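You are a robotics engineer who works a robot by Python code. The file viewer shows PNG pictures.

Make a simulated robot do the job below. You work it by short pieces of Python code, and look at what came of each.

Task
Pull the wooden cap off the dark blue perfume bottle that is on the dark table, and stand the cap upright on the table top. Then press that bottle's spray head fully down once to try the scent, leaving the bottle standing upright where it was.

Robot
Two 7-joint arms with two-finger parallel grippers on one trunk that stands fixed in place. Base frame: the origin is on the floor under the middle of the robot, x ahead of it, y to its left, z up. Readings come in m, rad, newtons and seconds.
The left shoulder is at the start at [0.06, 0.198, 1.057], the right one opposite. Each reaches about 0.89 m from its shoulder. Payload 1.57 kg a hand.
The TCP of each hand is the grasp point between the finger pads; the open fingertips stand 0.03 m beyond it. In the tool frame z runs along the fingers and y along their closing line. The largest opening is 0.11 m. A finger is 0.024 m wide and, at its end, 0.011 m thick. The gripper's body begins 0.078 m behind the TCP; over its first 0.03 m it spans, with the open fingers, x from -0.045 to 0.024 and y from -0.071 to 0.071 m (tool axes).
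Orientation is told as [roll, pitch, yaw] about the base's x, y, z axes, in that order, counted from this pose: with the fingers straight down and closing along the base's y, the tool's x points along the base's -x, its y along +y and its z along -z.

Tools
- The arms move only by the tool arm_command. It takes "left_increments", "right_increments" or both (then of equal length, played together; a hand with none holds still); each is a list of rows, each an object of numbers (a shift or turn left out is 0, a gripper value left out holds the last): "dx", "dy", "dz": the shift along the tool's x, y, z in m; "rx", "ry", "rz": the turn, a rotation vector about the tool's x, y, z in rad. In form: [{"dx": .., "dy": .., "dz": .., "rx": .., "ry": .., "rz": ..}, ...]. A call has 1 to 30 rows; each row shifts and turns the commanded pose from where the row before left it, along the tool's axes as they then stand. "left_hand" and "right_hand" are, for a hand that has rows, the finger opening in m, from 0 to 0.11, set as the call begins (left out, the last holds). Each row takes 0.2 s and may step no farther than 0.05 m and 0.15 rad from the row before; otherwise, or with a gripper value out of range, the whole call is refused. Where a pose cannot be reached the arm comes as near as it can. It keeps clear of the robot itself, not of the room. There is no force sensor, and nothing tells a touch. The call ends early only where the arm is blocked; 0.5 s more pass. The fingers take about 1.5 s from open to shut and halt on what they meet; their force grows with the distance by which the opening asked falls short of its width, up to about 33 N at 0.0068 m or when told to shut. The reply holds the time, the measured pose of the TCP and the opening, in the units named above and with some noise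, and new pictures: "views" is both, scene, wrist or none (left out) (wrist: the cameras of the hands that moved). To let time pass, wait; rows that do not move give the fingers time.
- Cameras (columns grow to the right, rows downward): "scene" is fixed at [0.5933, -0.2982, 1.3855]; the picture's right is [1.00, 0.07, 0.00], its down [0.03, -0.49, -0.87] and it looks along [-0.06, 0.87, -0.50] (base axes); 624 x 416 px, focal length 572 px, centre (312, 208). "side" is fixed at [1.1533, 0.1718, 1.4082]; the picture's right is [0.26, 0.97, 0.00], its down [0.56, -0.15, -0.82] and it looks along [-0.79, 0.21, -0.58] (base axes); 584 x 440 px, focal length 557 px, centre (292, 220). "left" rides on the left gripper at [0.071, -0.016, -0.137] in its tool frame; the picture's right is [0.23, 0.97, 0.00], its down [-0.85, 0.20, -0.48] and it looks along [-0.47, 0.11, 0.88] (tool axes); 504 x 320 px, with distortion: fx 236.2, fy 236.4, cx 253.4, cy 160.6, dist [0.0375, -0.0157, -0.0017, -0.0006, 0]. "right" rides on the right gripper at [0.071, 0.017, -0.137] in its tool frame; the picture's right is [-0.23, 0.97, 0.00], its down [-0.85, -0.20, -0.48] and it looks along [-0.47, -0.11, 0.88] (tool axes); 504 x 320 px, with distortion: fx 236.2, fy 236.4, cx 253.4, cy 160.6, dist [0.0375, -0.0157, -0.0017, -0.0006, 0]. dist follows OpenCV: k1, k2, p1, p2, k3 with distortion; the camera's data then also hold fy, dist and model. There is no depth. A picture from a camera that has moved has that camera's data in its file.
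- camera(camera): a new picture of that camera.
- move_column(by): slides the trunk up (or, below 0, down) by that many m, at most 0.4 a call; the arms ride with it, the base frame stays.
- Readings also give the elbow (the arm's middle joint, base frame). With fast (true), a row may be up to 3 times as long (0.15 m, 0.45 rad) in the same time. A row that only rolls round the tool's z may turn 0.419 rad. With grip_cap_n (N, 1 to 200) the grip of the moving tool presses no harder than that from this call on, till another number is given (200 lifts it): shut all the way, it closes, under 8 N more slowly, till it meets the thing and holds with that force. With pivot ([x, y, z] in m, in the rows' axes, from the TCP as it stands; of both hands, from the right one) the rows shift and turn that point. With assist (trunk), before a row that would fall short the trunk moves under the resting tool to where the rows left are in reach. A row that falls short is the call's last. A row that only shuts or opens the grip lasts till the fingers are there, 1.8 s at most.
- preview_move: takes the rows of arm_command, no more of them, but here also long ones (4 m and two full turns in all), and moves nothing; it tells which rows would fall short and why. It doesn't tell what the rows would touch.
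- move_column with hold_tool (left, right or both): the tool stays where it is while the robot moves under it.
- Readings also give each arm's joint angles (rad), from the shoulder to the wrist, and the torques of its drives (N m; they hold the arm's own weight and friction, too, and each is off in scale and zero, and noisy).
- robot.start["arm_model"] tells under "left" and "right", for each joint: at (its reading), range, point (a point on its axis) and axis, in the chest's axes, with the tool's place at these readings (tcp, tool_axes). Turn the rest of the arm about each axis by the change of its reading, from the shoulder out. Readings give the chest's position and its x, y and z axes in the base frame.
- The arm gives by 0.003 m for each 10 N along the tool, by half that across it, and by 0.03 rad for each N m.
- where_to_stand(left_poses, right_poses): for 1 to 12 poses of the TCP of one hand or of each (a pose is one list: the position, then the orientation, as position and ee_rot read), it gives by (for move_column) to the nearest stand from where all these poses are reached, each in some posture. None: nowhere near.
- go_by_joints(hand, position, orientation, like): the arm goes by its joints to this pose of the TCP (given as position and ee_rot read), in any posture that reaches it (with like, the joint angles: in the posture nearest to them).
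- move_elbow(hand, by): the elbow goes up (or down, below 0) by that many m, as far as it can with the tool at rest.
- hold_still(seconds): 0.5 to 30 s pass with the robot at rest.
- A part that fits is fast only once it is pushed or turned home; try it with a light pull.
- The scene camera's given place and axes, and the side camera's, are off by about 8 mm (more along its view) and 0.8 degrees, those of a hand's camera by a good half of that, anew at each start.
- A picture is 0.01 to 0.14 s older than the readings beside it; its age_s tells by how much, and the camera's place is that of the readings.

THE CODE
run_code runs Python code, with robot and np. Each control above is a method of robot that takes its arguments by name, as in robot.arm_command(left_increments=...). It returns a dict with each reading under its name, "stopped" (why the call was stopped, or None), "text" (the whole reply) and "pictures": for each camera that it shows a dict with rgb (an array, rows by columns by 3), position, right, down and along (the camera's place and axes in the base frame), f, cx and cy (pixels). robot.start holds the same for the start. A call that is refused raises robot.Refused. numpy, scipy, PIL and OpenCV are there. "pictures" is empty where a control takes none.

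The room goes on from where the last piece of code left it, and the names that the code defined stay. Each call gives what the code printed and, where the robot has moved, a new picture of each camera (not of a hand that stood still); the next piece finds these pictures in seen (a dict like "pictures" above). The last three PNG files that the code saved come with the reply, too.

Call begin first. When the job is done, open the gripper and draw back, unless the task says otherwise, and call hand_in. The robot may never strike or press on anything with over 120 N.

Request:
begin()

```text
The code runs in /workdir/runs/start0.
time_s: 0.0
left_position: [0.2803, 0.3663, 1.0867]
left_ee_rot: [0.0, 0.001, 0.0]
left_grip_width: 0.1099
left_joint angles: [0.7, -0.496, 0.271, 2.079, -0.19, 1.391, -0.431]
left_joint torques: [-1.1, -3.38, 1.98, -8.66, -0.02, 0.01, 0.04]
left_elbow: [-0.0203, 0.2198, 1.3561]
right_position: [0.4613, 0.0406, 1.0561]
right_ee_rot: [-0.001, 0.0, 0.0]
right_grip_width: 0.1099
right_joint angles: [-0.888, 0.532, -0.323, 1.478, -0.129, 1.354, 0.63]
right_joint torques: [-3.96, -10.96, 2.01, -5.53, 0.11, 0.17, -0.01]
right_elbow: [0.187, -0.1553, 1.3401]
trunk travel left (down, up): [-0.505, 0.085]
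chest position: [0.0014, 0.0005, 1.0578]
chest axes: [[1.0, 0.0, -0.0009], [0.0, 1.0, -0.0008], [0.0009, 0.0008, 1.0]]
at 0 s; pictures: scene, right, left, side
```

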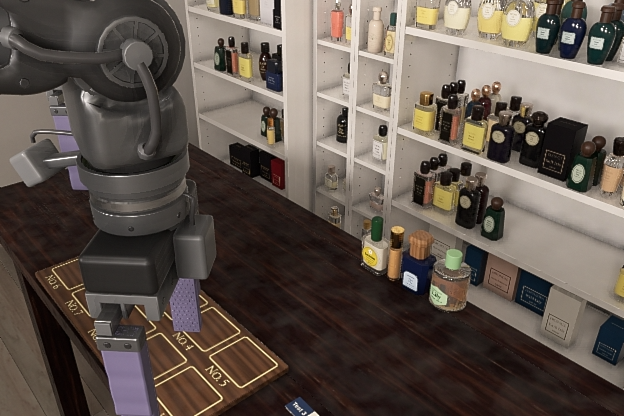

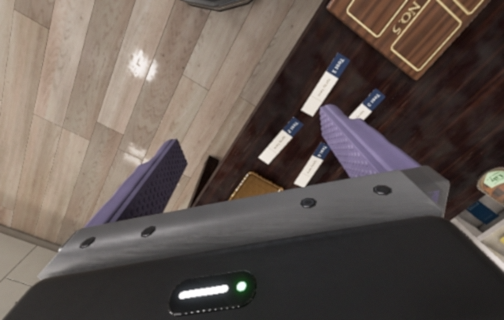

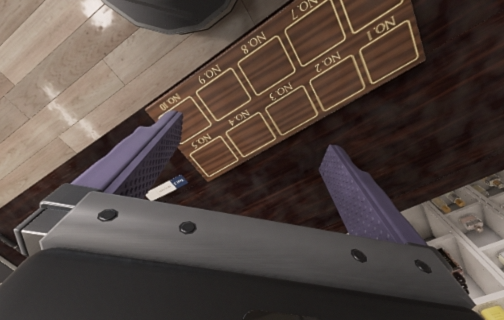

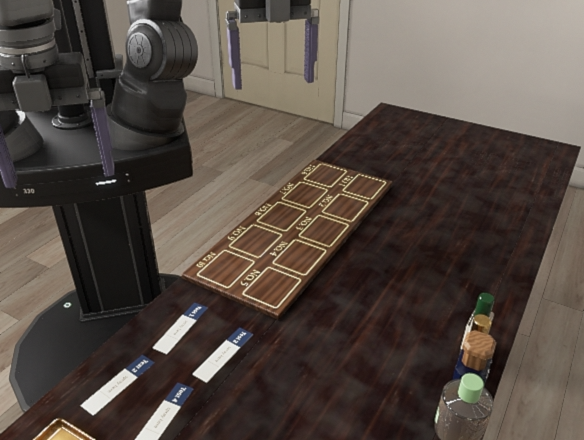

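```python
import numpy as np, cv2
from PIL import Image
S=robot.start
print(S.keys())
for k,v in S['pictures'].items():
    print(k,{a:(b if a!='rgb' else b.shape) for a,b in v.items()})
print(S['arm_model'])
def crop(p,box,s,name):
    im=Image.fromarray(p['rgb']).crop(box); im=im.resize((im.width*s,im.height*s),Image.BICUBIC); im.save(name)
crop(S['pictures']['scene'],(340,200,500,330),6,'a.png')
crop(S['pictures']['side'],(410,270,540,440),6,'b.png')
```

```text
dict_keys(['stopped', 'text', 'time_s', 'left_position', 'left_ee_rot', 'left_grip_width', 'left_joint angles', 'left_joint torques', 'left_elbow', 'right_position', 'right_ee_rot', 'right_grip_width', 'right_joint angles', 'right_joint torques', 'right_elbow', 'trunk travel left (down, up)', 'chest position', 'chest axes', 'pictures', 'arm_model'])
scene {'position': array([ 0.5933, -0.2982,  1.3855]), 'right': array([0.9977, 0.068 , 0.    ]), 'down': array([ 0.0337, -0.494 , -0.8688]), 'along': array([-0.0591,  0.8668, -0.4952]), 'f': 571.5, 'cx': 312.0, 'cy': 208.0, 'age_s': 0.112, 'rgb': (416, 624, 3)}
right {'position': array([0.3898, 0.0562, 1.1931]), 'right': array([ 2.275e-01,  9.738e-01, -8.000e-04]), 'down': array([ 0.8562, -0.1997,  0.4766]), 'along': array([ 0.4639, -0.1091, -0.8792]), 'f': 236.2, 'cx': 253.4, 'cy': 160.6, 'fy': 236.4, 'dist': array([ 0.0375, -0.0157, -0.0017, -0.0006,  0.    ]), 'model': 'radial', 'age_s': 0.02, 'rgb': (320, 504, 3)}
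left {'position': array([0.2088, 0.3504, 1.2233]), 'right': array([-2.263e-01,  9.740e-01, -7.000e-04]), 'down': array([0.8554, 0.1992, 0.4782]), 'along': array([ 0.466 ,  0.1076, -0.8782]), 'f': 236.2, 'cx': 253.4, 'cy': 160.6, 'fy': 236.4, 'dist': array([ 0.0375, -0.0157, -0.0017, -0.0006,  0.    ]), 'model': 'radial', 'age_s': 0.024, 'rgb': (320, 504, 3)}
side {'position': array([1.1533, 0.1718, 1.4082]), 'right': array([0.2579, 0.9662, 0.    ]), 'down': array([ 0.5571, -0.1487, -0.817 ]), 'along': array([-0.7894,  0.2107, -0.5766]), 'f': 556.6, 'cx': 292.0, 'cy': 220.0, 'age_s': 0.094, 'rgb': (440, 584, 3)}
{'left': {'at': [0.7004, -0.49567, 0.27035, 2.07799, -0.18954, 1.3912, -0.43162], 'range': [[-2.25147, 2.25147], [-1.46608, 2.05949], [-2.56563, 2.56563], [0.03491, 2.56563], [-2.86234, 2.86234], [-1.41372, 1.41372], [-3.00197, 3.00197]], 'point': [[0.0592, 0.1427, -0.1502], [0.0591, 0.1976, 0.0004], [0.0254, 0.1988, 0.0865], [-0.0236, 0.2188, 0.2986], [0.0751, 0.2718, 0.3144], [0.2787, 0.3656, 0.274], [0.2788, 0.3657, 0.204]], 'axis': [[-0.0008, 0.3422, 0.9397], [-0.6443, 0.7184, -0.2622], [0.3644, -0.013, -0.9312], [-0.4414, 0.878, -0.185], [-0.8938, -0.4119, 0.1776], [-0.4185, 0.9082, 0.0004], [-0.0008, -0.0008, 1.0]], 'slides': [False, False, False, False, False, False, False], 'tcp': [0.2789, 0.3658, 0.031], 'tool_axes': [[-1.0, -0.0001, -0.0008], [-0.0001, 1.0, 0.0008], [0.0008, 0.0008, -1.0]]}, 'right': {'at': [-0.88767, 0.53215, -0.32376, 1.47794, -0.12968, 1.35455, 0.63006], 'range': [[-2.25147, 2.25147], [-1.46608, 2.05949], [-2.56563, 2.56563], [0.03491, 2.56563], [-2.86234, 2.86234], [-1.41372, 1.41372], [-3.00197, 3.00197]], 'point': [[0.0592, -0.1442, -0.1504], [0.0591, -0.1993, 0.0001], [0.0886, -0.1925, 0.0874], [0.185, -0.156, 0.2802], [0.2785, -0.0935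, 0.2923], [0.4582, 0.0377, 0.2437], [0.4583, 0.0378, 0.1737]], 'axis': [[0.0008, 0.3436, -0.9391], [-0.7758, 0.5928, 0.2162], [0.3195, 0.0735, 0.9448], [-0.5624, 0.8171, 0.1266], [0.789, 0.5761, -0.2134], [-0.5897, 0.8077, 0.0003], [0.0008, 0.001, -1.0]], 'slides': [False, False, False, False, False, False, False], 'tcp': [0.4584, 0.038, 0.0007], 'tool_axes': [[-1.0, -0.0006, -0.0008], [-0.0006, 1.0, 0.001], [0.0008, 0.001, -1.0]]}}
at 0 s; pictures: a.png, b.png
```

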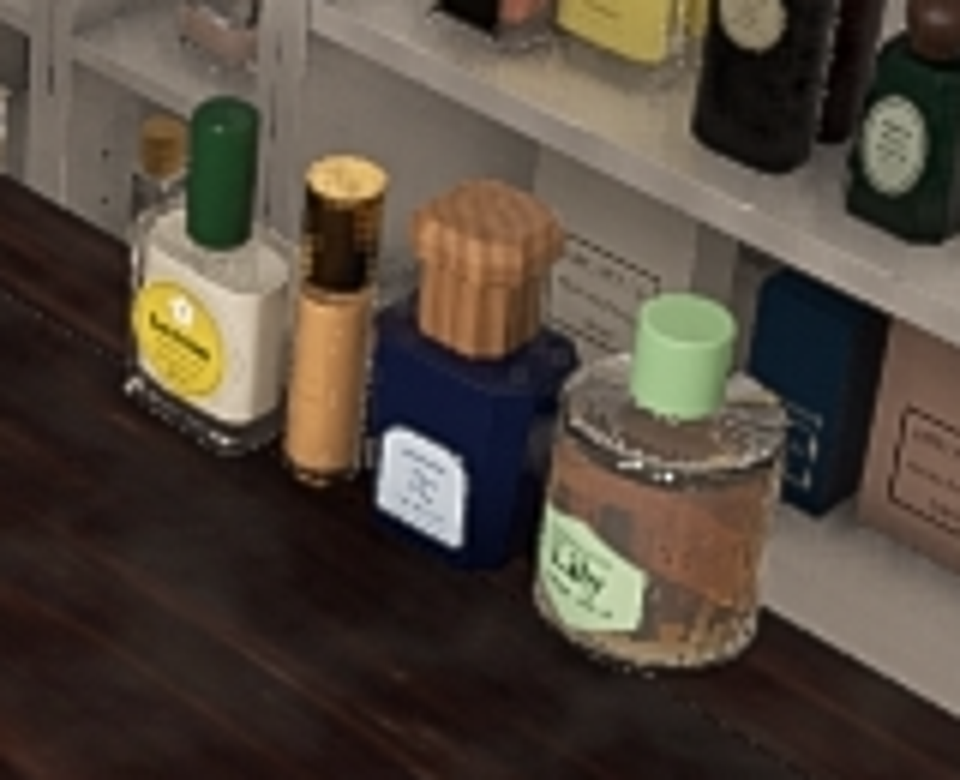

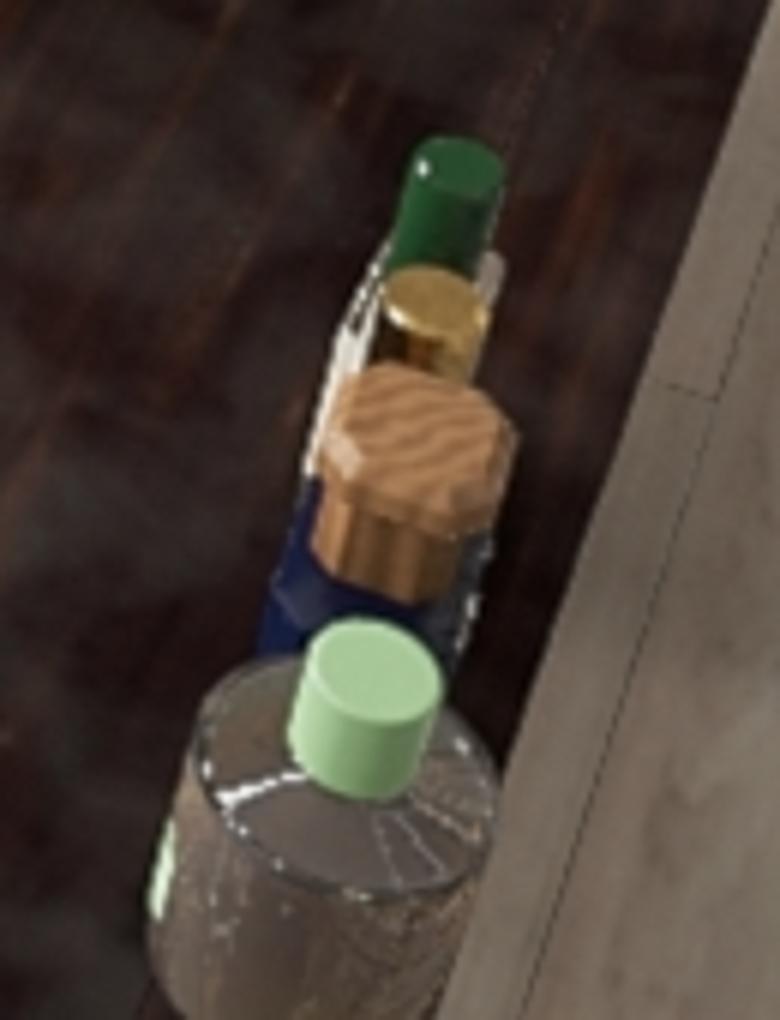

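```python
from scipy.spatial.transform import Rotation as Rot
def ray(p,u,v):
    if 'dist' in p:
        K=np.array([[p['f'],0,p['cx']],[0,p['fy'],p['cy']],[0,0,1]])
        x,y=cv2.undistortPoints(np.array([[[u,v]]],float),K,np.array(p['dist']))[0,0]
    else:
        x=(u-p['cx'])/p['f'];y=(v-p['cy'])/p['f']
    d=np.array(p['along'])+x*np.array(p['right'])+y*np.array(p['down'])
    return np.array(p['position']),d/np.linalg.norm(d)
def tri(obs):
    A=np.zeros((3,3));b=np.zeros(3);rs=[]
    for p,u,v in obs:
        o,d=ray(p,u,v);M=np.eye(3)-np.outer(d,d);A+=M;b+=M@o;rs.append((o,M))
    X=np.linalg.solve(A,b)
    return X,[round(float(np.linalg.norm(M@(X-o))),4) for o,M in rs]
def onz(p,u,v,z):
    o,d=ray(p,u,v);return o+d*(z-o[2])/d[2]
def proj(p,X):
    X=np.array(X,float)-p['position']
    c=np.array([X@p['right'],X@p['down'],X@p['along']])
    if 'dist' in p:
        K=np.array([[p['f'],0,p['cx']],[0,p['fy'],p['cy']],[0,0,1]])
        return cv2.projectPoints(c[None],np.zeros(3),np.zeros(3),K,np.array(p['dist']))[0][0,0]
    return np.array([p['cx']+p['f']*c[0]/c[2],p['cy']+p['f']*c[1]/c[2]])
np.set_printoptions(precision=4,suppress=True)
P=S['pictures'];sc=P['scene'];sd=P['side']
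def A(x,y):return (sc,340+x/6,200+y/6)
def B(x,y):return (sd,410+x/6,270+y/6)
for n,a,b in [('wood',(487,215),(420,435)),('mint',(686,320),(375,670)),('gold',(347,178),(435,300)),('green',(225,112),(458,168))]:
    print(n,tri([A(*a),B(*b)]))
print('board corner',tri([(sc,289,368),(sd,279,316)]))
print('board corner',tri([(sc,35,272),(sd,318,160)]))
print('board corner rt', tri([(P['right'],417,79),(sd,279,316),(sc,289,368),(P['left'],208,182)]))
crop(sc,(200,320,360,416),6,'a.png')
crop(sd,(140,240,340,400),5,'b.png')
```

```text
wood (array([0.7258, 0.544 , 0.8538]), [0.0026, 0.0026])
mint (array([0.7769, 0.5047, 0.8475]), [0.0017, 0.0017])
gold (array([0.6872, 0.5711, 0.8491]), [0.0014, 0.0014])
green (array([0.6522, 0.5972, 0.8538]), [0.0024, 0.0024])
board corner (array([0.517 , 0.3199, 0.756 ]), [0.0005, 0.0005])
board corner (array([0.0112, 0.543 , 0.7435]), [0.0015, 0.0015])
board corner rt (array([0.5244, 0.3151, 0.7649]), [0.0028, 0.0029, 0.0072, 0.0057])
at 0 s; pictures: a.png, b.png
```

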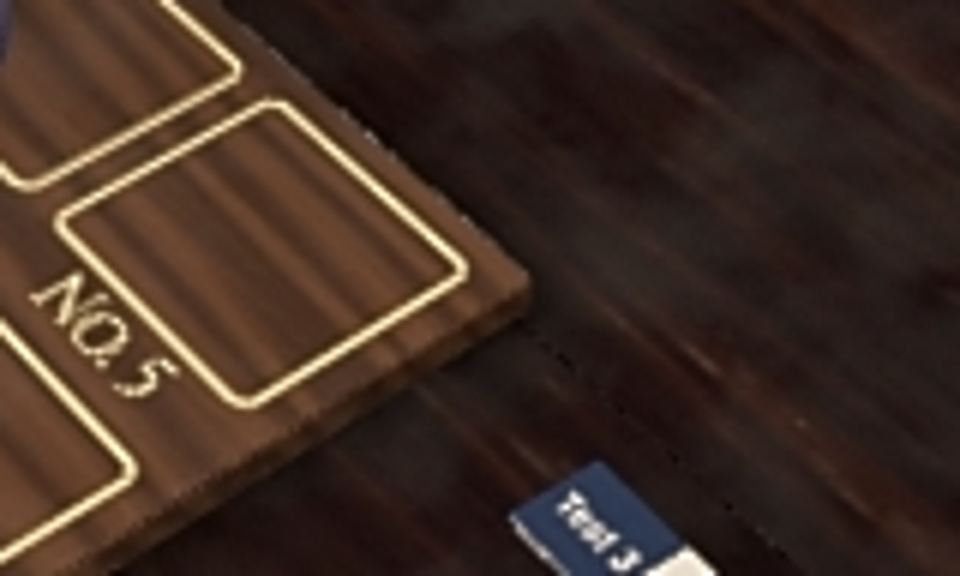

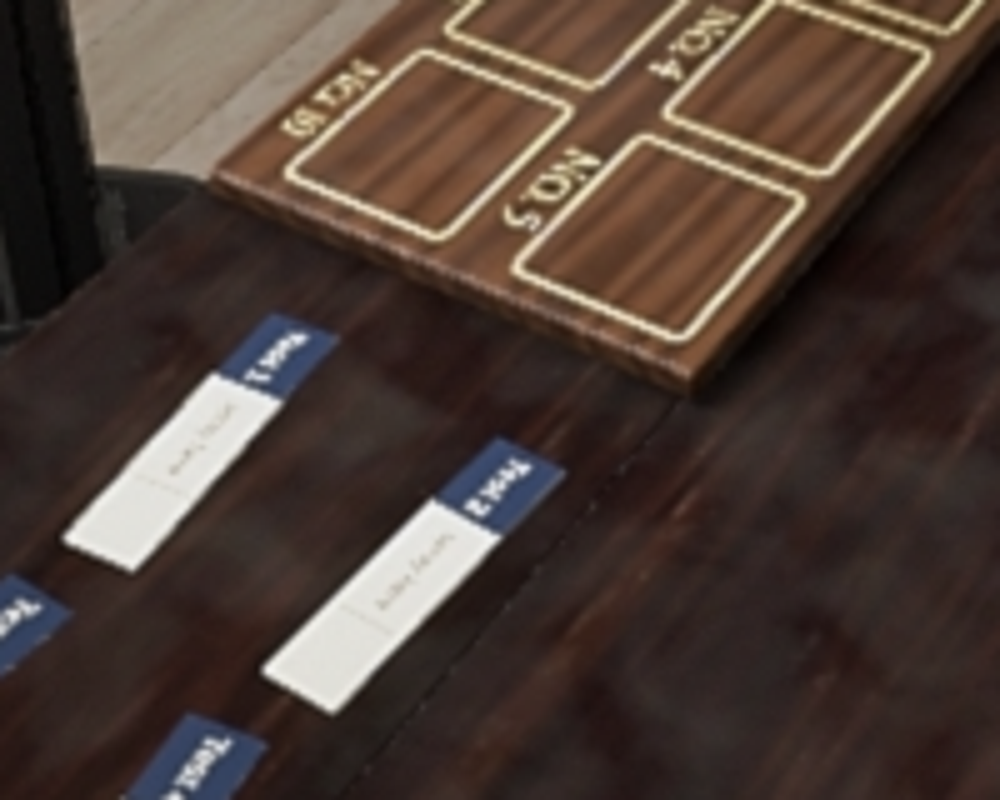

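```python
R0=np.diag([-1.,1,-1])
def Rof(e): return Rot.from_euler('xyz',e).as_matrix()@R0
def Eof(R): return Rot.from_matrix(R@R0.T).as_euler('xyz')
def RD(r,p,y): return Rof(np.radians([r,p,y]))
last=dict(S)
def upd(r):
    global last
    last={**last,**{k:v for k,v in r.items() if k!='pictures'}}
    return r
def pose(h): return np.array(last[h+'_position']),Rof(last[h+'_ee_rot'])
def rows_to(p0,Ra,p1,Rb,step=0.03,ang=0.1):
    rv=Rot.from_matrix(Ra.T@Rb).as_rotvec()
    n=int(max(1,np.ceil(np.linalg.norm(p1-p0)/step),np.ceil(np.linalg.norm(rv)/ang)))
    rows=[];R=Ra.copy();dR=Rot.from_rotvec(rv/n).as_matrix()
    for i in range(n):
        d=R.T@((p1-p0)/n)
        rows.append(dict(dx=float(d[0]),dy=float(d[1]),dz=float(d[2]),rx=float(rv[0]/n),ry=float(rv[1]/n),rz=float(rv[2]/n)))
        R=R@dR
    return rows
def show(h):
    print(h,'t',last['time_s'],'pos',np.array(last[h+'_position']),'rot',np.degrees(last[h+'_ee_rot']).round(1),'w',last[h+'_grip_width'],'stopped',last['stopped'])
    print('   q',last[h+'_joint angles'],'tau',last[h+'_joint torques'],'elbow',last[h+'_elbow'],'chest z',last['chest position'][2])
def move(h,p=None,R=None,step=0.03,ang=0.1,w=None,views=None,**kw):
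    p0,Ra=pose(h)
    p=p0 if p is None else np.array(p,float);R=Ra if R is None else R
    rows=rows_to(p0,Ra,p,R,step,ang)
    for i in range(0,len(rows),30):
        a={h+'_increments':rows[i:i+30],**kw}
        if w is not None:a[h+'_hand']=w
        if views and i+30>=len(rows):a['views']=views
        r=upd(robot.arm_command(**a))
        if r['stopped']:
            print('STOPPED',r['stopped']);break
    return r
def prev(h,p,R):
    p0,Ra=pose(h)
    r=robot.preview_move(**{h+'_increments':rows_to(p0,Ra,np.array(p,float),R,0.05,0.15)})
    print(r['text'])
for pit in [0,-20,-30,-40,-50,-60,-90]:
    for yaw in [30,53]:
        r=robot.where_to_stand(left_poses=[[0.726,0.544,0.83,0,np.radians(pit),np.radians(yaw)]])
        print(pit,yaw,r['text'][:200])
r=robot.where_to_stand(right_poses=[[0.726,0.544,0.80,0,np.radians(-85),np.radians(48)]]);print(r['text'])
prev('left',[0.62,0.40,0.92],RD(0,-40,53))
```

```text
0 30 by: None
0 53 by: None
-20 30 by: None
-20 53 by: None
-30 30 by: None
-30 53 by: None
-40 30 by: 0.0
-40 53 by: 0.0
-50 30 by: 0.0
-50 53 by: 0.0
-60 30 by: -0.1
-60 53 by: -0.1
-90 30 by: -0.2
-90 53 by: -0.2
by: None
every row is in reach
at 0 s; pictures: scene, side
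```

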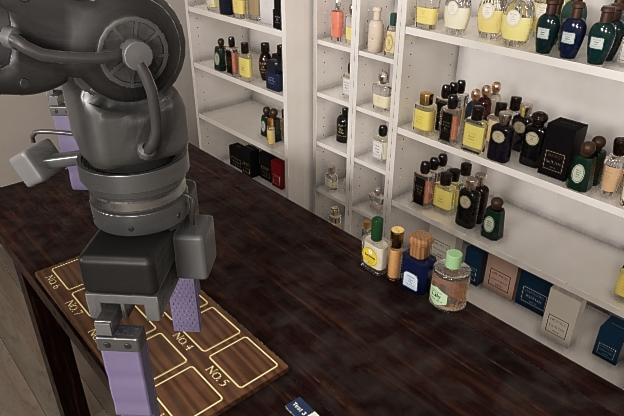

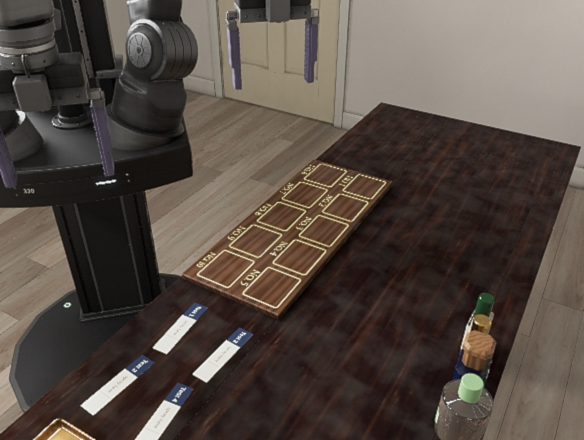

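```python
move('right',[0.36,-0.15,1.056],RD(0,0,0))
show('right')
move('left',[0.50,0.38,1.02],RD(0,-25,35))
r=move('left',[0.645,0.435,0.90],RD(0,-40,53),views='wrist')
show('left')
V1=r['pictures']['left']
crop(V1,(0,0,504,320),2,'a.png')
```

```text
right t 2.1 pos [ 0.3583 -0.1522  1.0585] rot [ 0.1 -0.1  0.1] w 0.1099 stopped None
   q [-0.833, -0.122, -0.4, 2.08, -0.372, 1.344, 0.552] tau [-2.05, -2.05, 3.98, -5.74, 0.19, 0.23, 0.04] elbow [0.066, -0.3146, 1.3453] chest z 1.0575
left t 7.3 pos [0.6459 0.4373 0.8978] rot [  0.3 -39.4  52.9] w 0.1099 stopped None
   q [0.543, 0.663, 0.48, 1.571, -1.574, 0.935, 1.653] tau [-7.08, -12.83, 6.77, -6.55, -0.97, 0.0, 0.06] elbow [0.2543, 0.365, 1.2324] chest z 1.0563
at 7 s; pictures: scene, right, left, side, a.png
```

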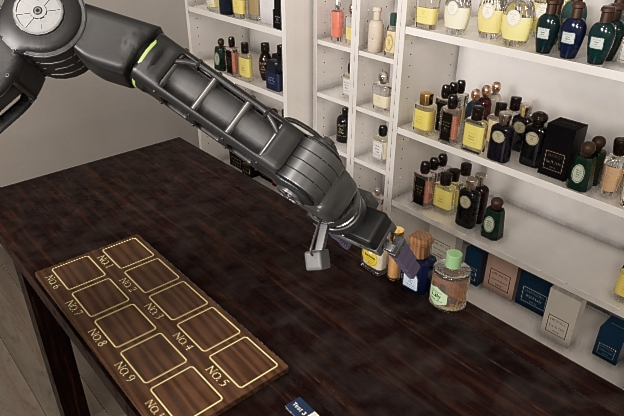

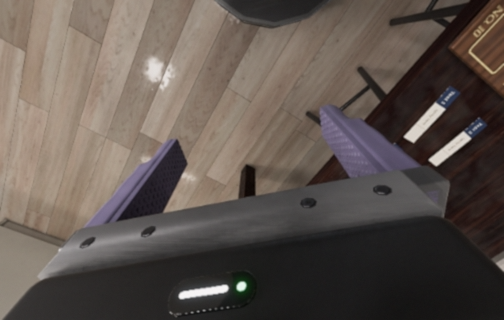

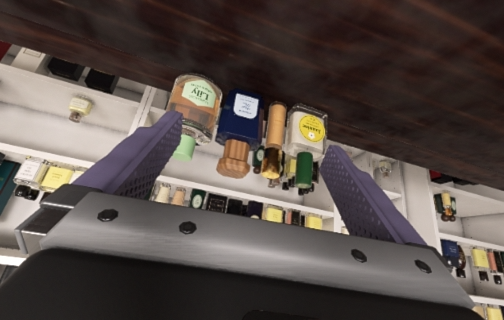

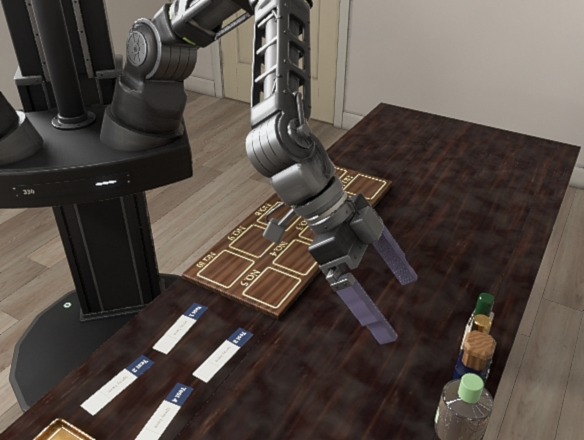

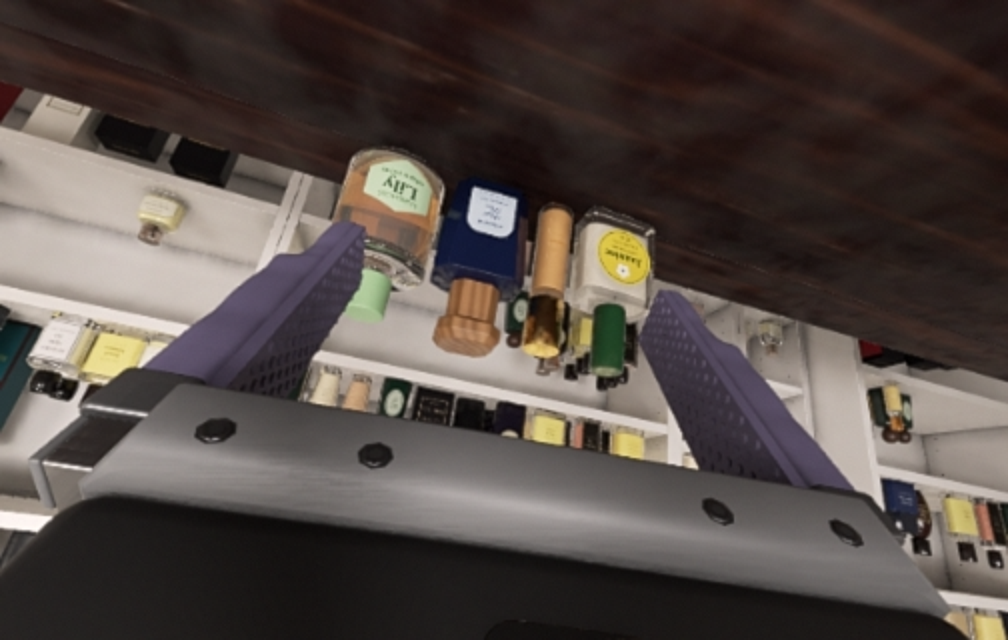

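```python
def rect(p,target,fv=900,size=(700,600),name=None,up=(0,0,1)):
    # virtual upright camera at same place looking at target
    o=np.array(p['position']);a=np.array(target)-o;a/=np.linalg.norm(a)
    r=np.cross(a,up);r/=np.linalg.norm(r);d=np.cross(a,r)
    W,H=size;u,v=np.meshgrid(np.arange(W),np.arange(H))
    D=a+((u-W/2)/fv)[...,None]*r+((v-H/2)/fv)[...,None]*d
    c=np.stack([D@p['right'],D@p['down'],D@p['along']],-1)
    x=c[...,0]/c[...,2];y=c[...,1]/c[...,2]
    if 'dist' in p:
        k1,k2,p1,p2,k3=p['dist'];r2=x*x+y*y;f=1+k1*r2+k2*r2**2+k3*r2**3
        x,y=x*f+2*p1*x*y+p2*(r2+2*x*x),y*f+p1*(r2+2*y*y)+2*p2*x*y
    mx=(p['cx']+p['f']*x).astype(np.float32);my=(p['cy']+p.get('fy',p['f'])*y).astype(np.float32)
    im=cv2.remap(np.ascontiguousarray(p['rgb']),mx,my,cv2.INTER_CUBIC)
    q=dict(position=o,right=r,down=d,along=a,f=fv,cx=W/2,cy=H/2,rgb=im)
    if name:save(q,name)
    return q
def save(q,name,gamma=0.75,pts=None):
    im=(255*(q['rgb']/255.)**gamma).astype(np.uint8).copy()
    H,W=im.shape[:2]
    for x in range(0,W,50):
        cv2.line(im,(x,0),(x,8),(255,255,0),1)
        if x%100==0:cv2.putText(im,str(x),(x+2,20),0,0.4,(255,255,0),1)
    for y in range(0,H,50):
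        cv2.line(im,(0,y),(8,y),(255,255,0),1)
        if y%100==0:cv2.putText(im,str(y),(10,y+4),0,0.4,(255,255,0),1)
    if pts is not None:
        for X in pts:
            u,v=proj(q,X);cv2.circle(im,(int(round(u)),int(round(v))),2,(255,0,0),-1)
    Image.fromarray(im).save(name)
C=np.array([0.726,0.544,0.0]);th=np.radians(53.4)
n=np.array([np.cos(th),np.sin(th),0]);t=np.array([-np.sin(th),np.cos(th),0]);Z=np.array([0,0,1.])
def L(a,b,z):return C+a*n+b*t+z*Z
def loc(X):X=np.array(X)-C;return np.array([X@n,X@t,X[2]])
def snap(h='left'):
    r=upd(robot.camera(camera=h));return r['pictures'][h]
for i in range(4):
    V1=snap();print(last['left_position'],last['left_ee_rot'],V1['position'],V1['along'])
move('left',L(-0.075,0.0,0.87),RD(0,-42,53.4));show('left')
V2=snap()
Q1=rect(V1,L(0,0,0.8),1100,(900,700),'a.png');Q2=rect(V2,L(0,0,0.8),900,(900,700),'b.png')
```

```text
[0.6459, 0.4373, 0.8978] [0.005, -0.688, 0.923] [0.5743 0.3126 0.9581] [ 0.4632  0.8003 -0.3807]
[0.6459, 0.4373, 0.8978] [0.005, -0.688, 0.923] [0.5743 0.3126 0.9581] [ 0.4632  0.8003 -0.3807]
[0.6459, 0.4373, 0.8978] [0.005, -0.688, 0.923] [0.5743 0.3126 0.9581] [ 0.4632  0.8003 -0.3807]
[0.6459, 0.4373, 0.8978] [0.005, -0.688, 0.923] [0.5743 0.3126 0.9581] [ 0.4632  0.8003 -0.3807]
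left t 8.4 pos [0.6816 0.484  0.8712] rot [  0.  -42.4  53.3] w 0.1099 stopped None
   q [0.565, 0.815, 0.454, 1.367, -1.663, 0.883, 1.607] tau [-7.2, -13.83, 6.37, -6.71, -1.06, -0.1, 0.07] elbow [0.2717, 0.3727, 1.1907] chest z 1.0568
at 8 s; pictures: scene, left, side, a.png, b.png
```

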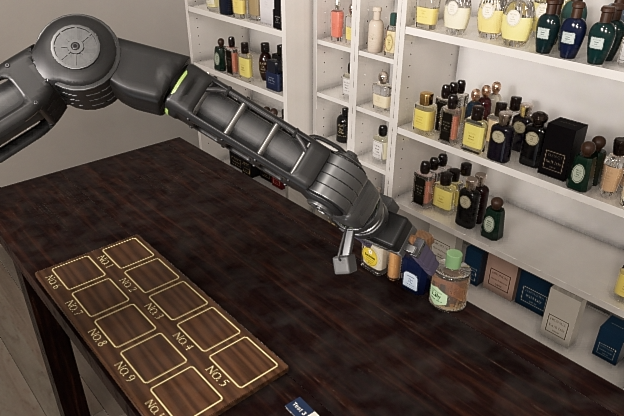

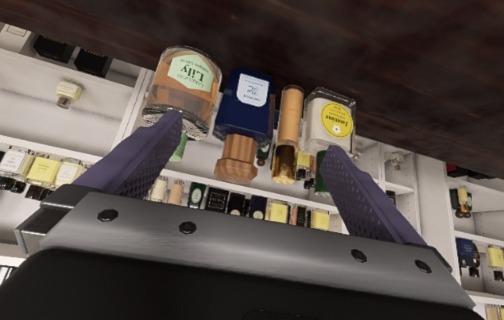

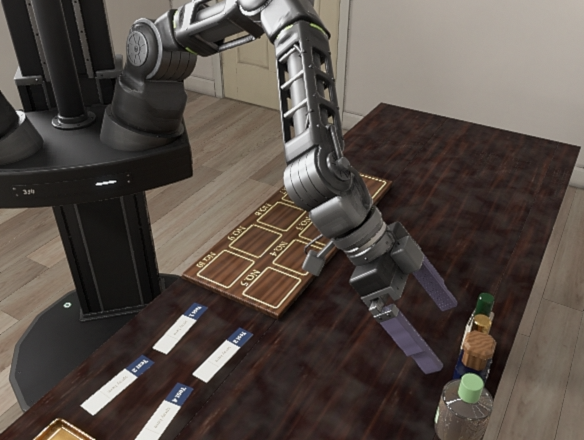

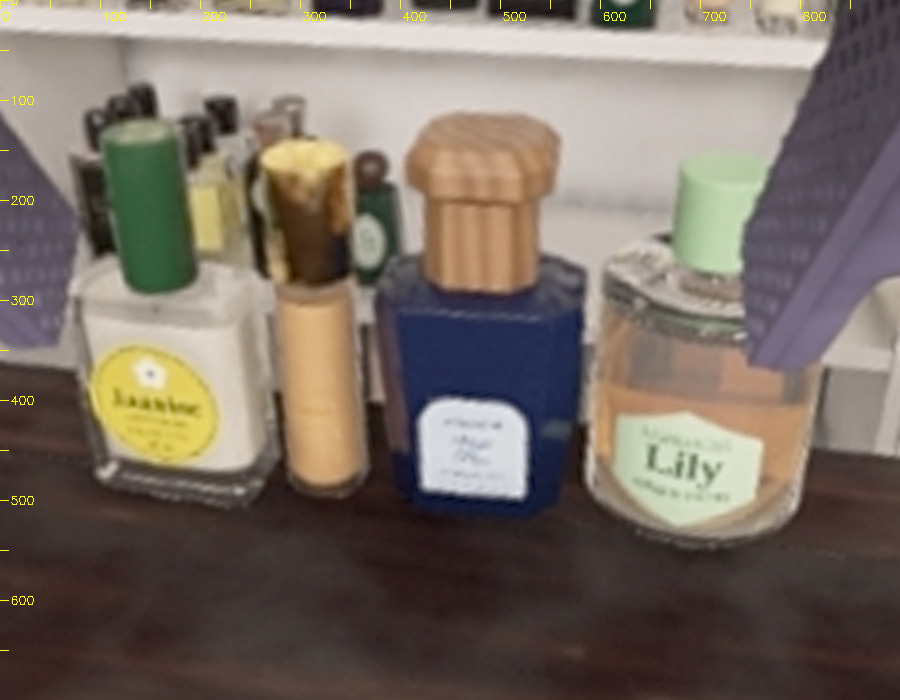

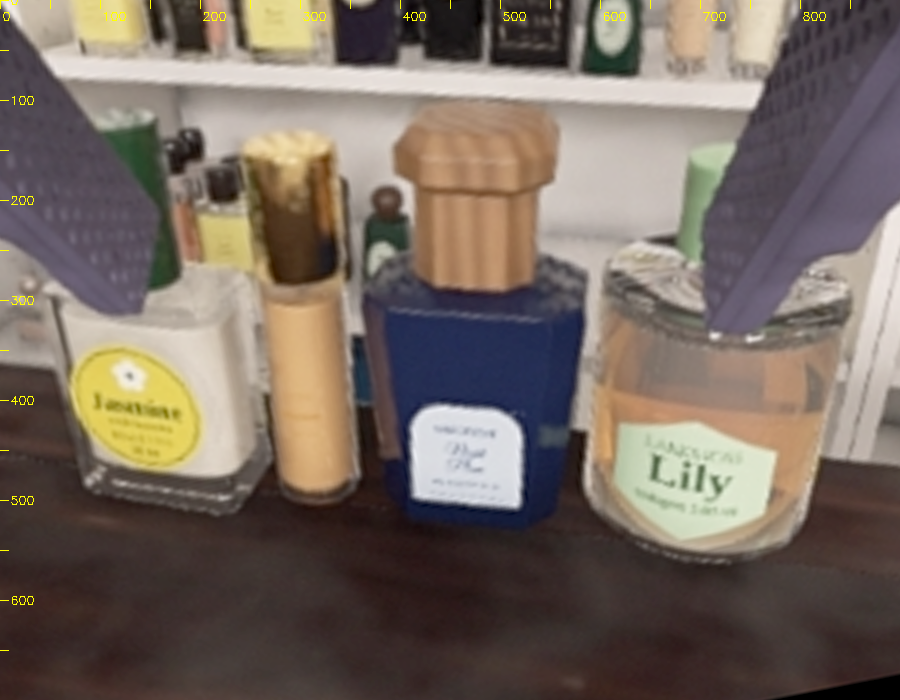

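```python
def avg(h,k=6,verbose=False):
    ps=[];es=[];ws=[];ts=[]
    for i in range(k):
        r=upd(robot.hold_still(seconds=0.5));ps.append(r[h+'_position']);es.append(Rof(r[h+'_ee_rot']));ws.append(r[h+'_grip_width']);ts.append(r[h+'_joint torques'])
        if verbose:print(r[h+'_position'],r[h+'_ee_rot'],r[h+'_joint angles'],r[h+'_joint torques'])
    p=np.mean(ps,0);R=Rot.from_matrix(es).mean().as_matrix()
    last[h+'_position']=p;last[h+'_ee_rot']=Eof(R);last[h+'_grip_width']=float(np.mean(ws));last[h+'_joint torques']=np.mean(ts,0)
    return p,R
p,R=avg('left',10,True);print(loc(p),np.degrees(Eof(R)))
```

```text
[0.6815, 0.4839, 0.8713] [-0.001, -0.742, 0.931] [0.565, 0.815, 0.454, 1.37, -1.665, 0.881, 1.609] [-7.63, -13.95, 6.73, -6.58, -0.98, 0.04, 0.06]
[0.6815, 0.4838, 0.8713] [-0.001, -0.742, 0.931] [0.565, 0.813, 0.454, 1.37, -1.665, 0.883, 1.609] [-7.62, -13.63, 6.75, -6.93, -0.93, 0.03, 0.04]
[0.6815, 0.4838, 0.8713] [-0.001, -0.742, 0.931] [0.565, 0.813, 0.454, 1.37, -1.665, 0.883, 1.609] [-7.67, -13.65, 6.7, -6.81, -0.95, 0.02, 0.04]
[0.6815, 0.4838, 0.8713] [-0.001, -0.742, 0.931] [0.565, 0.813, 0.454, 1.37, -1.665, 0.883, 1.609] [-7.66, -13.68, 6.72, -6.85, -0.94, 0.03, 0.04]
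[0.6815, 0.4838, 0.8713] [-0.001, -0.742, 0.931] [0.565, 0.813, 0.454, 1.37, -1.665, 0.883, 1.609] [-7.66, -13.65, 6.69, -6.85, -0.98, 0.02, 0.05]
[0.6815, 0.4838, 0.8713] [-0.001, -0.742, 0.931] [0.565, 0.813, 0.454, 1.37, -1.665, 0.883, 1.609] [-7.67, -13.59, 6.73, -6.88, -0.96, 0.02, 0.05]
[0.6815, 0.4838, 0.8713] [-0.001, -0.742, 0.931] [0.565, 0.813, 0.454, 1.37, -1.665, 0.883, 1.609] [-7.61, -13.64, 6.75, -6.83, -0.94, 0.02, 0.04]
[0.6815, 0.4838, 0.8713] [-0.001, -0.742, 0.931] [0.565, 0.813, 0.454, 1.37, -1.665, 0.883, 1.609] [-7.65, -13.61, 6.69, -6.9, -0.96, 0.02, 0.04]
[0.6815, 0.4838, 0.8713] [-0.001, -0.742, 0.931] [0.565, 0.813, 0.454, 1.37, -1.665, 0.883, 1.609] [-7.68, -13.68, 6.67, -6.91, -0.96, 0.02, 0.04]
[0.6815, 0.4838, 0.8713] [-0.001, -0.742, 0.931] [0.565, 0.813, 0.454, 1.37, -1.665, 0.883, 1.609] [-7.68, -13.63, 6.71, -6.83, -0.93, 0.02, 0.05]
[-0.0749 -0.0002  0.8713] [ -0.0573 -42.5135  53.3424]
at 13 s; pictures: scene, side
```

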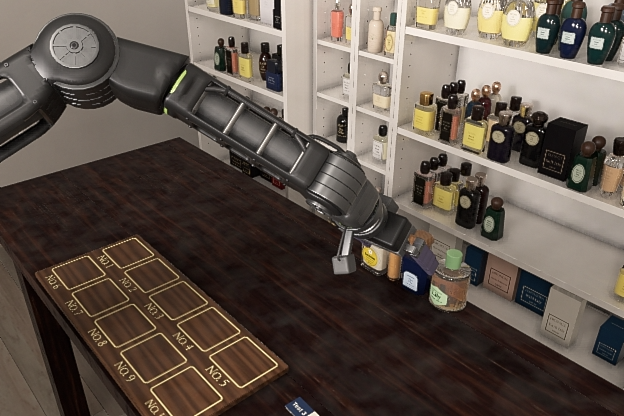

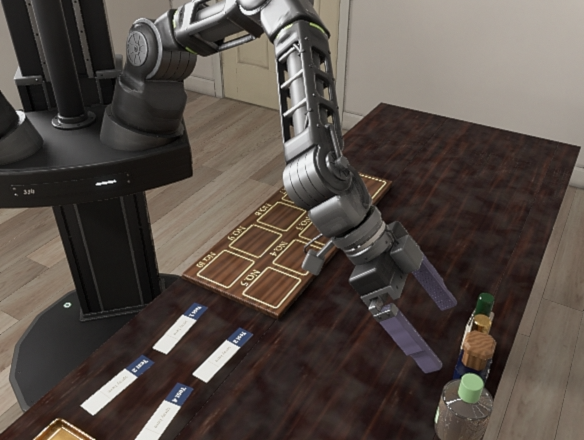

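```python
views=[(V1,),(snap(),)]
def shot(h='left'):
    upd(robot.hold_still(seconds=0.5));v=snap(h);v['tcp'],v['R']=pose(h);return v
V2=shot()
move('left',L(-0.09,0.0,0.92),RD(0,-42,53.4))
move('left',L(-0.075,0.085,0.91),RD(0,-42,15));show('left');V3=shot()
move('left',L(-0.09,0.0,0.92),RD(0,-42,53.4))
move('left',L(-0.085,-0.05,0.91),RD(0,-42,80));show('left');V4=shot()
move('left',L(-0.09,0.0,0.92),RD(0,-42,53.4))
move('left',L(-0.07,0.0,0.96),RD(0,-25,53.4));show('left');V5=shot()
Q2=rect(V2,L(0,0,0.8),900,(900,700))
Q3=rect(V3,L(0,0,0.8),1100,(900,700),'a.png');Q4=rect(V4,L(0,0,0.8),1100,(900,700),'b.png');Q5=rect(V5,L(0,0,0.8),1100,(900,700),'c.png')
```

```text
left t 16.5 pos [0.6121 0.5331 0.9109] rot [  0.3 -42.1  15.1] w 0.1099 stopped None
   q [1.159, 0.548, 0.763, 1.648, -1.162, 0.339, 0.463] tau [-5.23, -11.52, 8.46, -6.97, -0.08, -1.01, 0.04] elbow [0.1575, 0.4314, 1.2401] chest z 1.0574
left t 20.2 pos [0.715  0.4443 0.909 ] rot [ -0.2 -41.8  80. ] w 0.1099 stopped None
   q [0.218, 1.143, 0.321, 0.66, -1.403, 1.34, 1.618] tau [-8.94, -14.81, 2.64, -7.32, -1.23, -0.07, 0.05] elbow [0.3521, 0.2833, 1.1296] chest z 1.0569
left t 23.1 pos [0.6839 0.4876 0.9609] rot [  0.5 -24.9  53.5] w 0.1099 stopped None
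   q [0.449, 0.827, 0.415, 0.883, -1.007, 1.169, 0.939] tau [-8.48, -14.46, 4.54, -7.32, -0.69, -0.55, 0.07] elbow [0.2925, 0.3515, 1.1953] chest z 1.0568
at 24 s; pictures: scene, left, side, a.png, b.png, c.png
```

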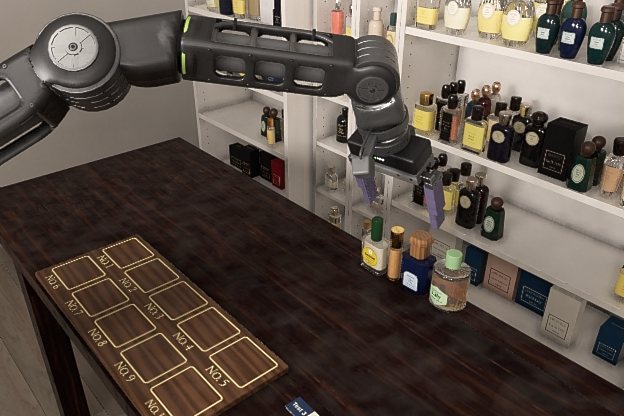

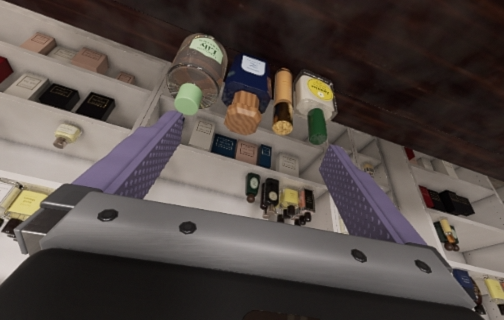

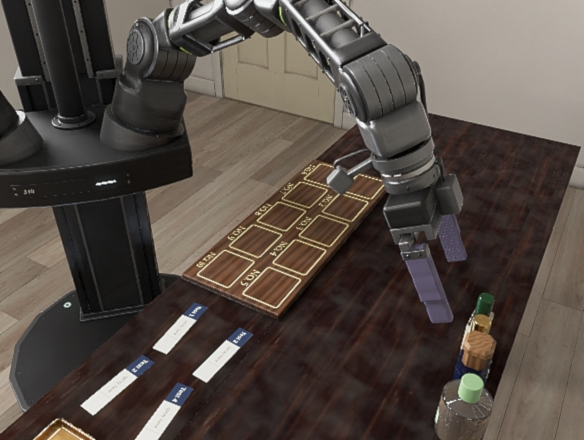

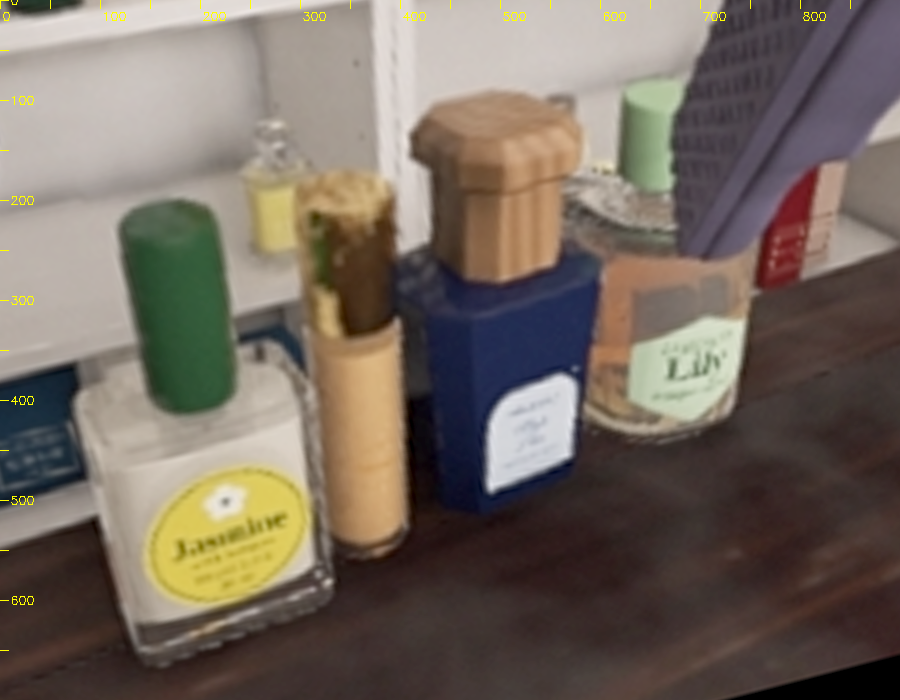

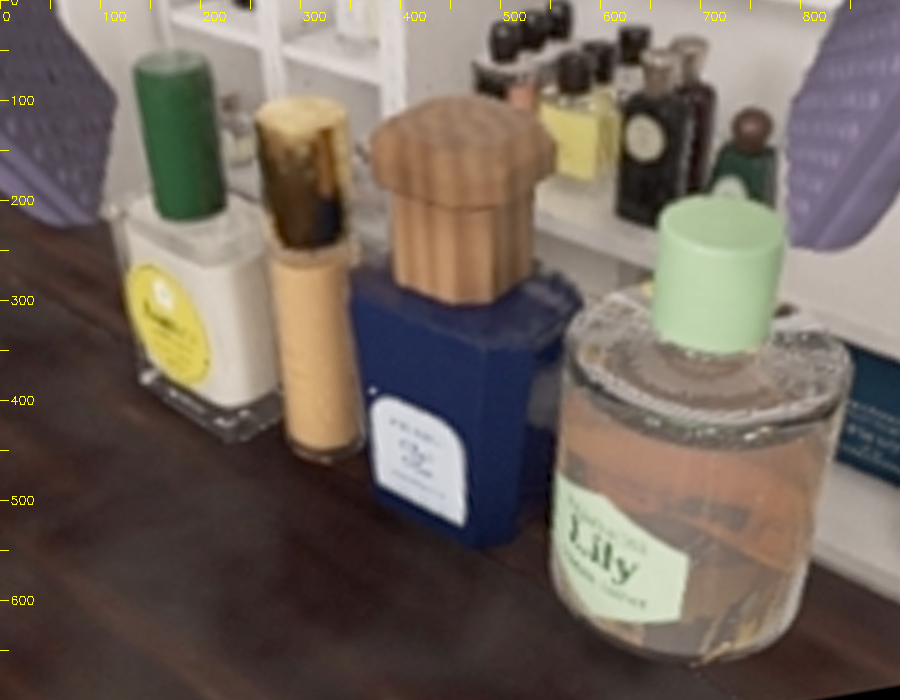

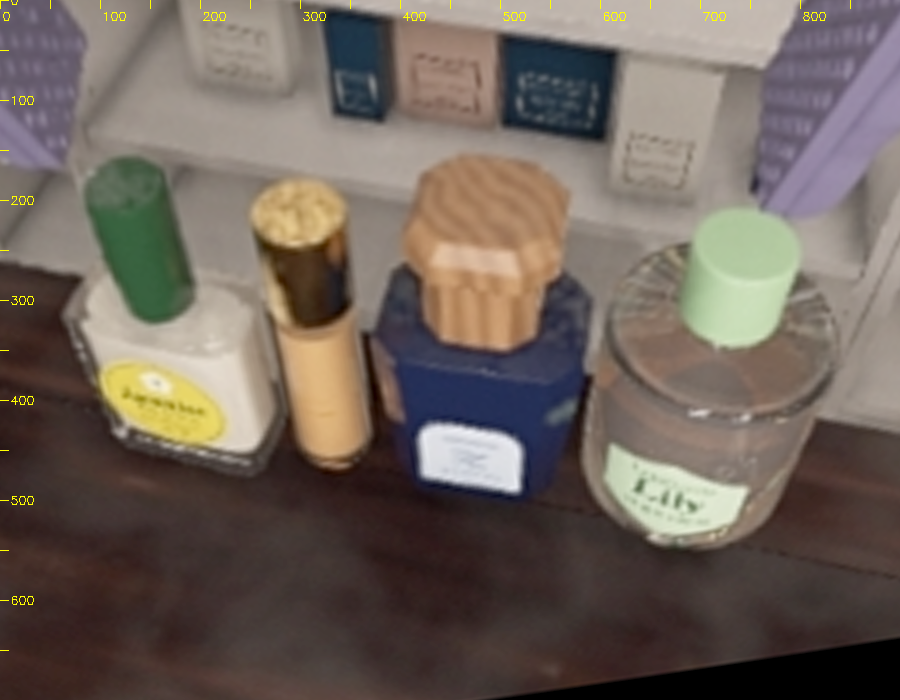

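```python
from scipy.optimize import least_squares
V1['tcp']=np.array([0.6459,0.4373,0.8978]);V1['R']=Rof([0.005,-0.688,0.923])
Vs=[V1,V2,V3,V4,V5];Qs=[Q1,Q2,Q3,Q4,Q5]
man={'lblL':[(422,494),(412,503),(487,493),(375,481),(421,482)],
'lblR':[(526,499),(521,508),(573,459),(465,527),(521,493)],
'flower':[(150,373),(129,376),(226,501),(162,293),(156,382)],
'captop':[(485,137),(477,124),(497,118),(464,125),(490,202)],
'gold':[(305,154),(290,144),(345,190),(302,114),(300,211)],
'green':[(143,130),None,(168,220),(174,62),(125,183)],
'mint':[None,None,None,(721,222),(745,243)],
'botL':[None,(415,522),(481,512),(378,503),None],
'botR':[(530,517),(527,527),None,(478,547),None],
'shL':[(404,310),(390,310),(473,321),None,(400,362)],
'shR':[(545,320),(545,322),(592,277),(486,350),(547,383)]}
for k,v in man.items():
    X,e=tri([(q,*uv) for q,uv in zip(Qs,v) if uv]);print(k,loc(X),e)
sift=cv2.SIFT_create(contrastThreshold=0.02)
def feats(v):
    q=rect(v,L(0,0,0.85),500,(1100,700))
    g=cv2.cvtColor(q['rgb'],cv2.COLOR_RGB2GRAY)
    k,d=sift.detectAndCompute(g,None)
    return q,k,d
F=[feats(v) for v in Vs]
def isrobot(v,q,pt):
    o,d=ray(q,*pt);u,w=proj(v,o+d)
    if u<3 or u>500 or w<3: return True
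    if w>185+ (u-80)*0.15: return True
    if u<190 and w>105+max(0,(150-u))*0.6: return True
    if 315<u and w>138+max(0,(u-350))*0.9: return True
    return False
M=[]
for i in range(5):
    for j in range(i+1,5):
        ms=cv2.BFMatcher().knnMatch(F[i][2],F[j][2],k=2);c=0
        for a,b in ms:
            if a.distance<0.7*b.distance:
                pa=F[i][1][a.queryIdx].pt;pb=F[j][1][a.trainIdx].pt
                if isrobot(Vs[i],F[i][0],pa) or isrobot(Vs[j],F[j][0],pb):continue
                M.append((i,j,ray(F[i][0],*pa)[1],ray(F[j][0],*pb)[1]));c+=1
        print(i,j,c)
```

```text
lblL [-0.0262  0.0072  0.7682] [0.0009, 0.0021, 0.001, 0.0014, 0.0011]
lblR [-0.028  -0.0225  0.7685] [0.0005, 0.0015, 0.0006, 0.0008, 0.0016]
flower [-0.0225  0.0818  0.8028] [0.0006, 0.0018, 0.0004, 0.0007, 0.0013]
captop [-0.007  -0.0087  0.8671] [0.0007, 0.0022, 0.0005, 0.0009, 0.0017]
gold [-0.0085  0.0371  0.8613] [0.0004, 0.0015, 0.0003, 0.0004, 0.0013]
green [-0.0079  0.079   0.8667] [0.0005, 0.0005, 0.0007, 0.0006]
mint [-0.0083 -0.0708  0.8613] [0.0008, 0.0008]
botL [-0.0245  0.0079  0.7602] [0.0016, 0.0013, 0.0004]
botR [-0.0242 -0.0238  0.759 ] [0.0008, 0.001, 0.0007]
shL [-0.0238  0.0115  0.8246] [0.001, 0.0017, 0.0002, 0.0008]
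shR [-0.0268 -0.0263  0.8246] [0.0005, 0.0018, 0.0009, 0.0003, 0.0014]
0 1 152
0 2 18
0 3 20
0 4 15
1 2 22
1 3 28
1 4 17
2 3 19
2 4 19
3 4 29
at 24 s; pictures: none, as the robot has not moved
```

```python
def corr(v,x):
    # x: rotvec (tool), trans (tool)
    R=v['R'];dR=R@Rot.from_rotvec(x[:3]).as_matrix()@R.T
    return dR,np.array(v['position'])+R@x[3:6]
def cv_(v,x):
    dR,o=corr(v,x);w=dict(v);w['position']=o
    for k in('right','down','along'):w[k]=dR@np.array(v[k])
    return w
manr={k:[(i,ray(Qs[i],*uv)[1]) for i,uv in enumerate(v) if uv] for k,v in man.items()}
def tri_r(rs):
    A_=np.zeros((3,3));b=np.zeros(3)
    for o,d in rs:
        M_=np.eye(3)-np.outer(d,d);A_+=M_;b+=M_@o
    return np.linalg.solve(A_,b)
def res(x,out=False):
    cs=[corr(v,x) for v in Vs];r=[]
    cs=[(Rot.from_rotvec(x[6+3*i:9+3*i]).as_matrix()@c[0],c[1]) for i,c in enumerate(cs)]
    for i,j,a,b in M:
        a=cs[i][0]@a;b=cs[j][0]@b;bl=cs[j][1]-cs[i][1]
        n1=np.cross(bl,a);n2=np.cross(bl,b)
        r.append((n1@b)/np.sqrt(n1@n1+n2@n2)/0.0015)
    pts={}
    for k,l in manr.items():
        rs=[(cs[i][1],cs[i][0]@d) for i,d in l];X=tri_r(rs);pts[k]=X
        for o,d in rs:
            e=(X-o)/np.linalg.norm(X-o)-d;r+=list(e/0.002)
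    r+=list(x[:3]/0.008)+list(x[3:6]/0.004)+list(x[6:]/0.003)
    return pts if out else np.array(r)
sol=least_squares(res,np.zeros(21),loss='soft_l1',x_scale=0.003)
print(sol.x[:6],sol.x[6:].reshape(-1,3),np.median(abs(sol.fun)))
print('sd',np.sqrt(np.diag(np.linalg.inv(sol.jac.T@sol.jac)))[:6])
for k,X in res(sol.x,True).items():print(k,loc(X))
HL=sol.x[:6]
# finger tip view in tool frame
vt=dict(V5);R=V5['R'];
for x in (np.zeros(6),HL):
    w=cv_(V5,x)
    print([proj(w,V5['tcp']+R@np.array([a,b,0.03])).round(1) for b in(-0.055,0.055) for a in(0.012,-0.012)])
crop(V3,(130,90,390,220),4,'a.png');crop(S['pictures']['left'],(130,90,390,220),4,'b.png')
```

```text
[-0.0069  0.0143 -0.0493  0.0326 -0.0008 -0.0008] [[-0.0081 -0.0007  0.003 ]
 [-0.0044  0.0005  0.0046]
 [-0.0012  0.0188  0.0028]
 [ 0.0075  0.0054 -0.0045]
 [ 0.0218 -0.0064 -0.007 ]] 1.0305563169863934
sd [0.0042 0.0056 0.0056 0.0035 0.0019 0.0035]
lblL [-0.0311  0.0148  0.7206]
lblR [-0.0315 -0.0184  0.7213]
flower [-0.0316  0.0984  0.7588]
captop [-0.0086  0.0007  0.8312]
gold [-0.0134  0.0512  0.8244]
green [-0.0153  0.0974  0.8293]
mint [-0.0132 -0.071   0.8287]
botL [-0.0278  0.0155  0.7106]
botR [-0.0277 -0.0205  0.7125]
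shL [-0.0292  0.0213  0.7844]
shR [-0.0297 -0.021   0.7844]
[array([184. , 109.5]), array([181.1, 139.7]), array([328.4, 141.8]), array([317.2, 168.1])]
[array([173.5, 149.3]), array([169.8, 174.9]), array([305.5, 181.5]), array([295.4, 203.5])]
at 24 s; pictures: a.png, b.png
```

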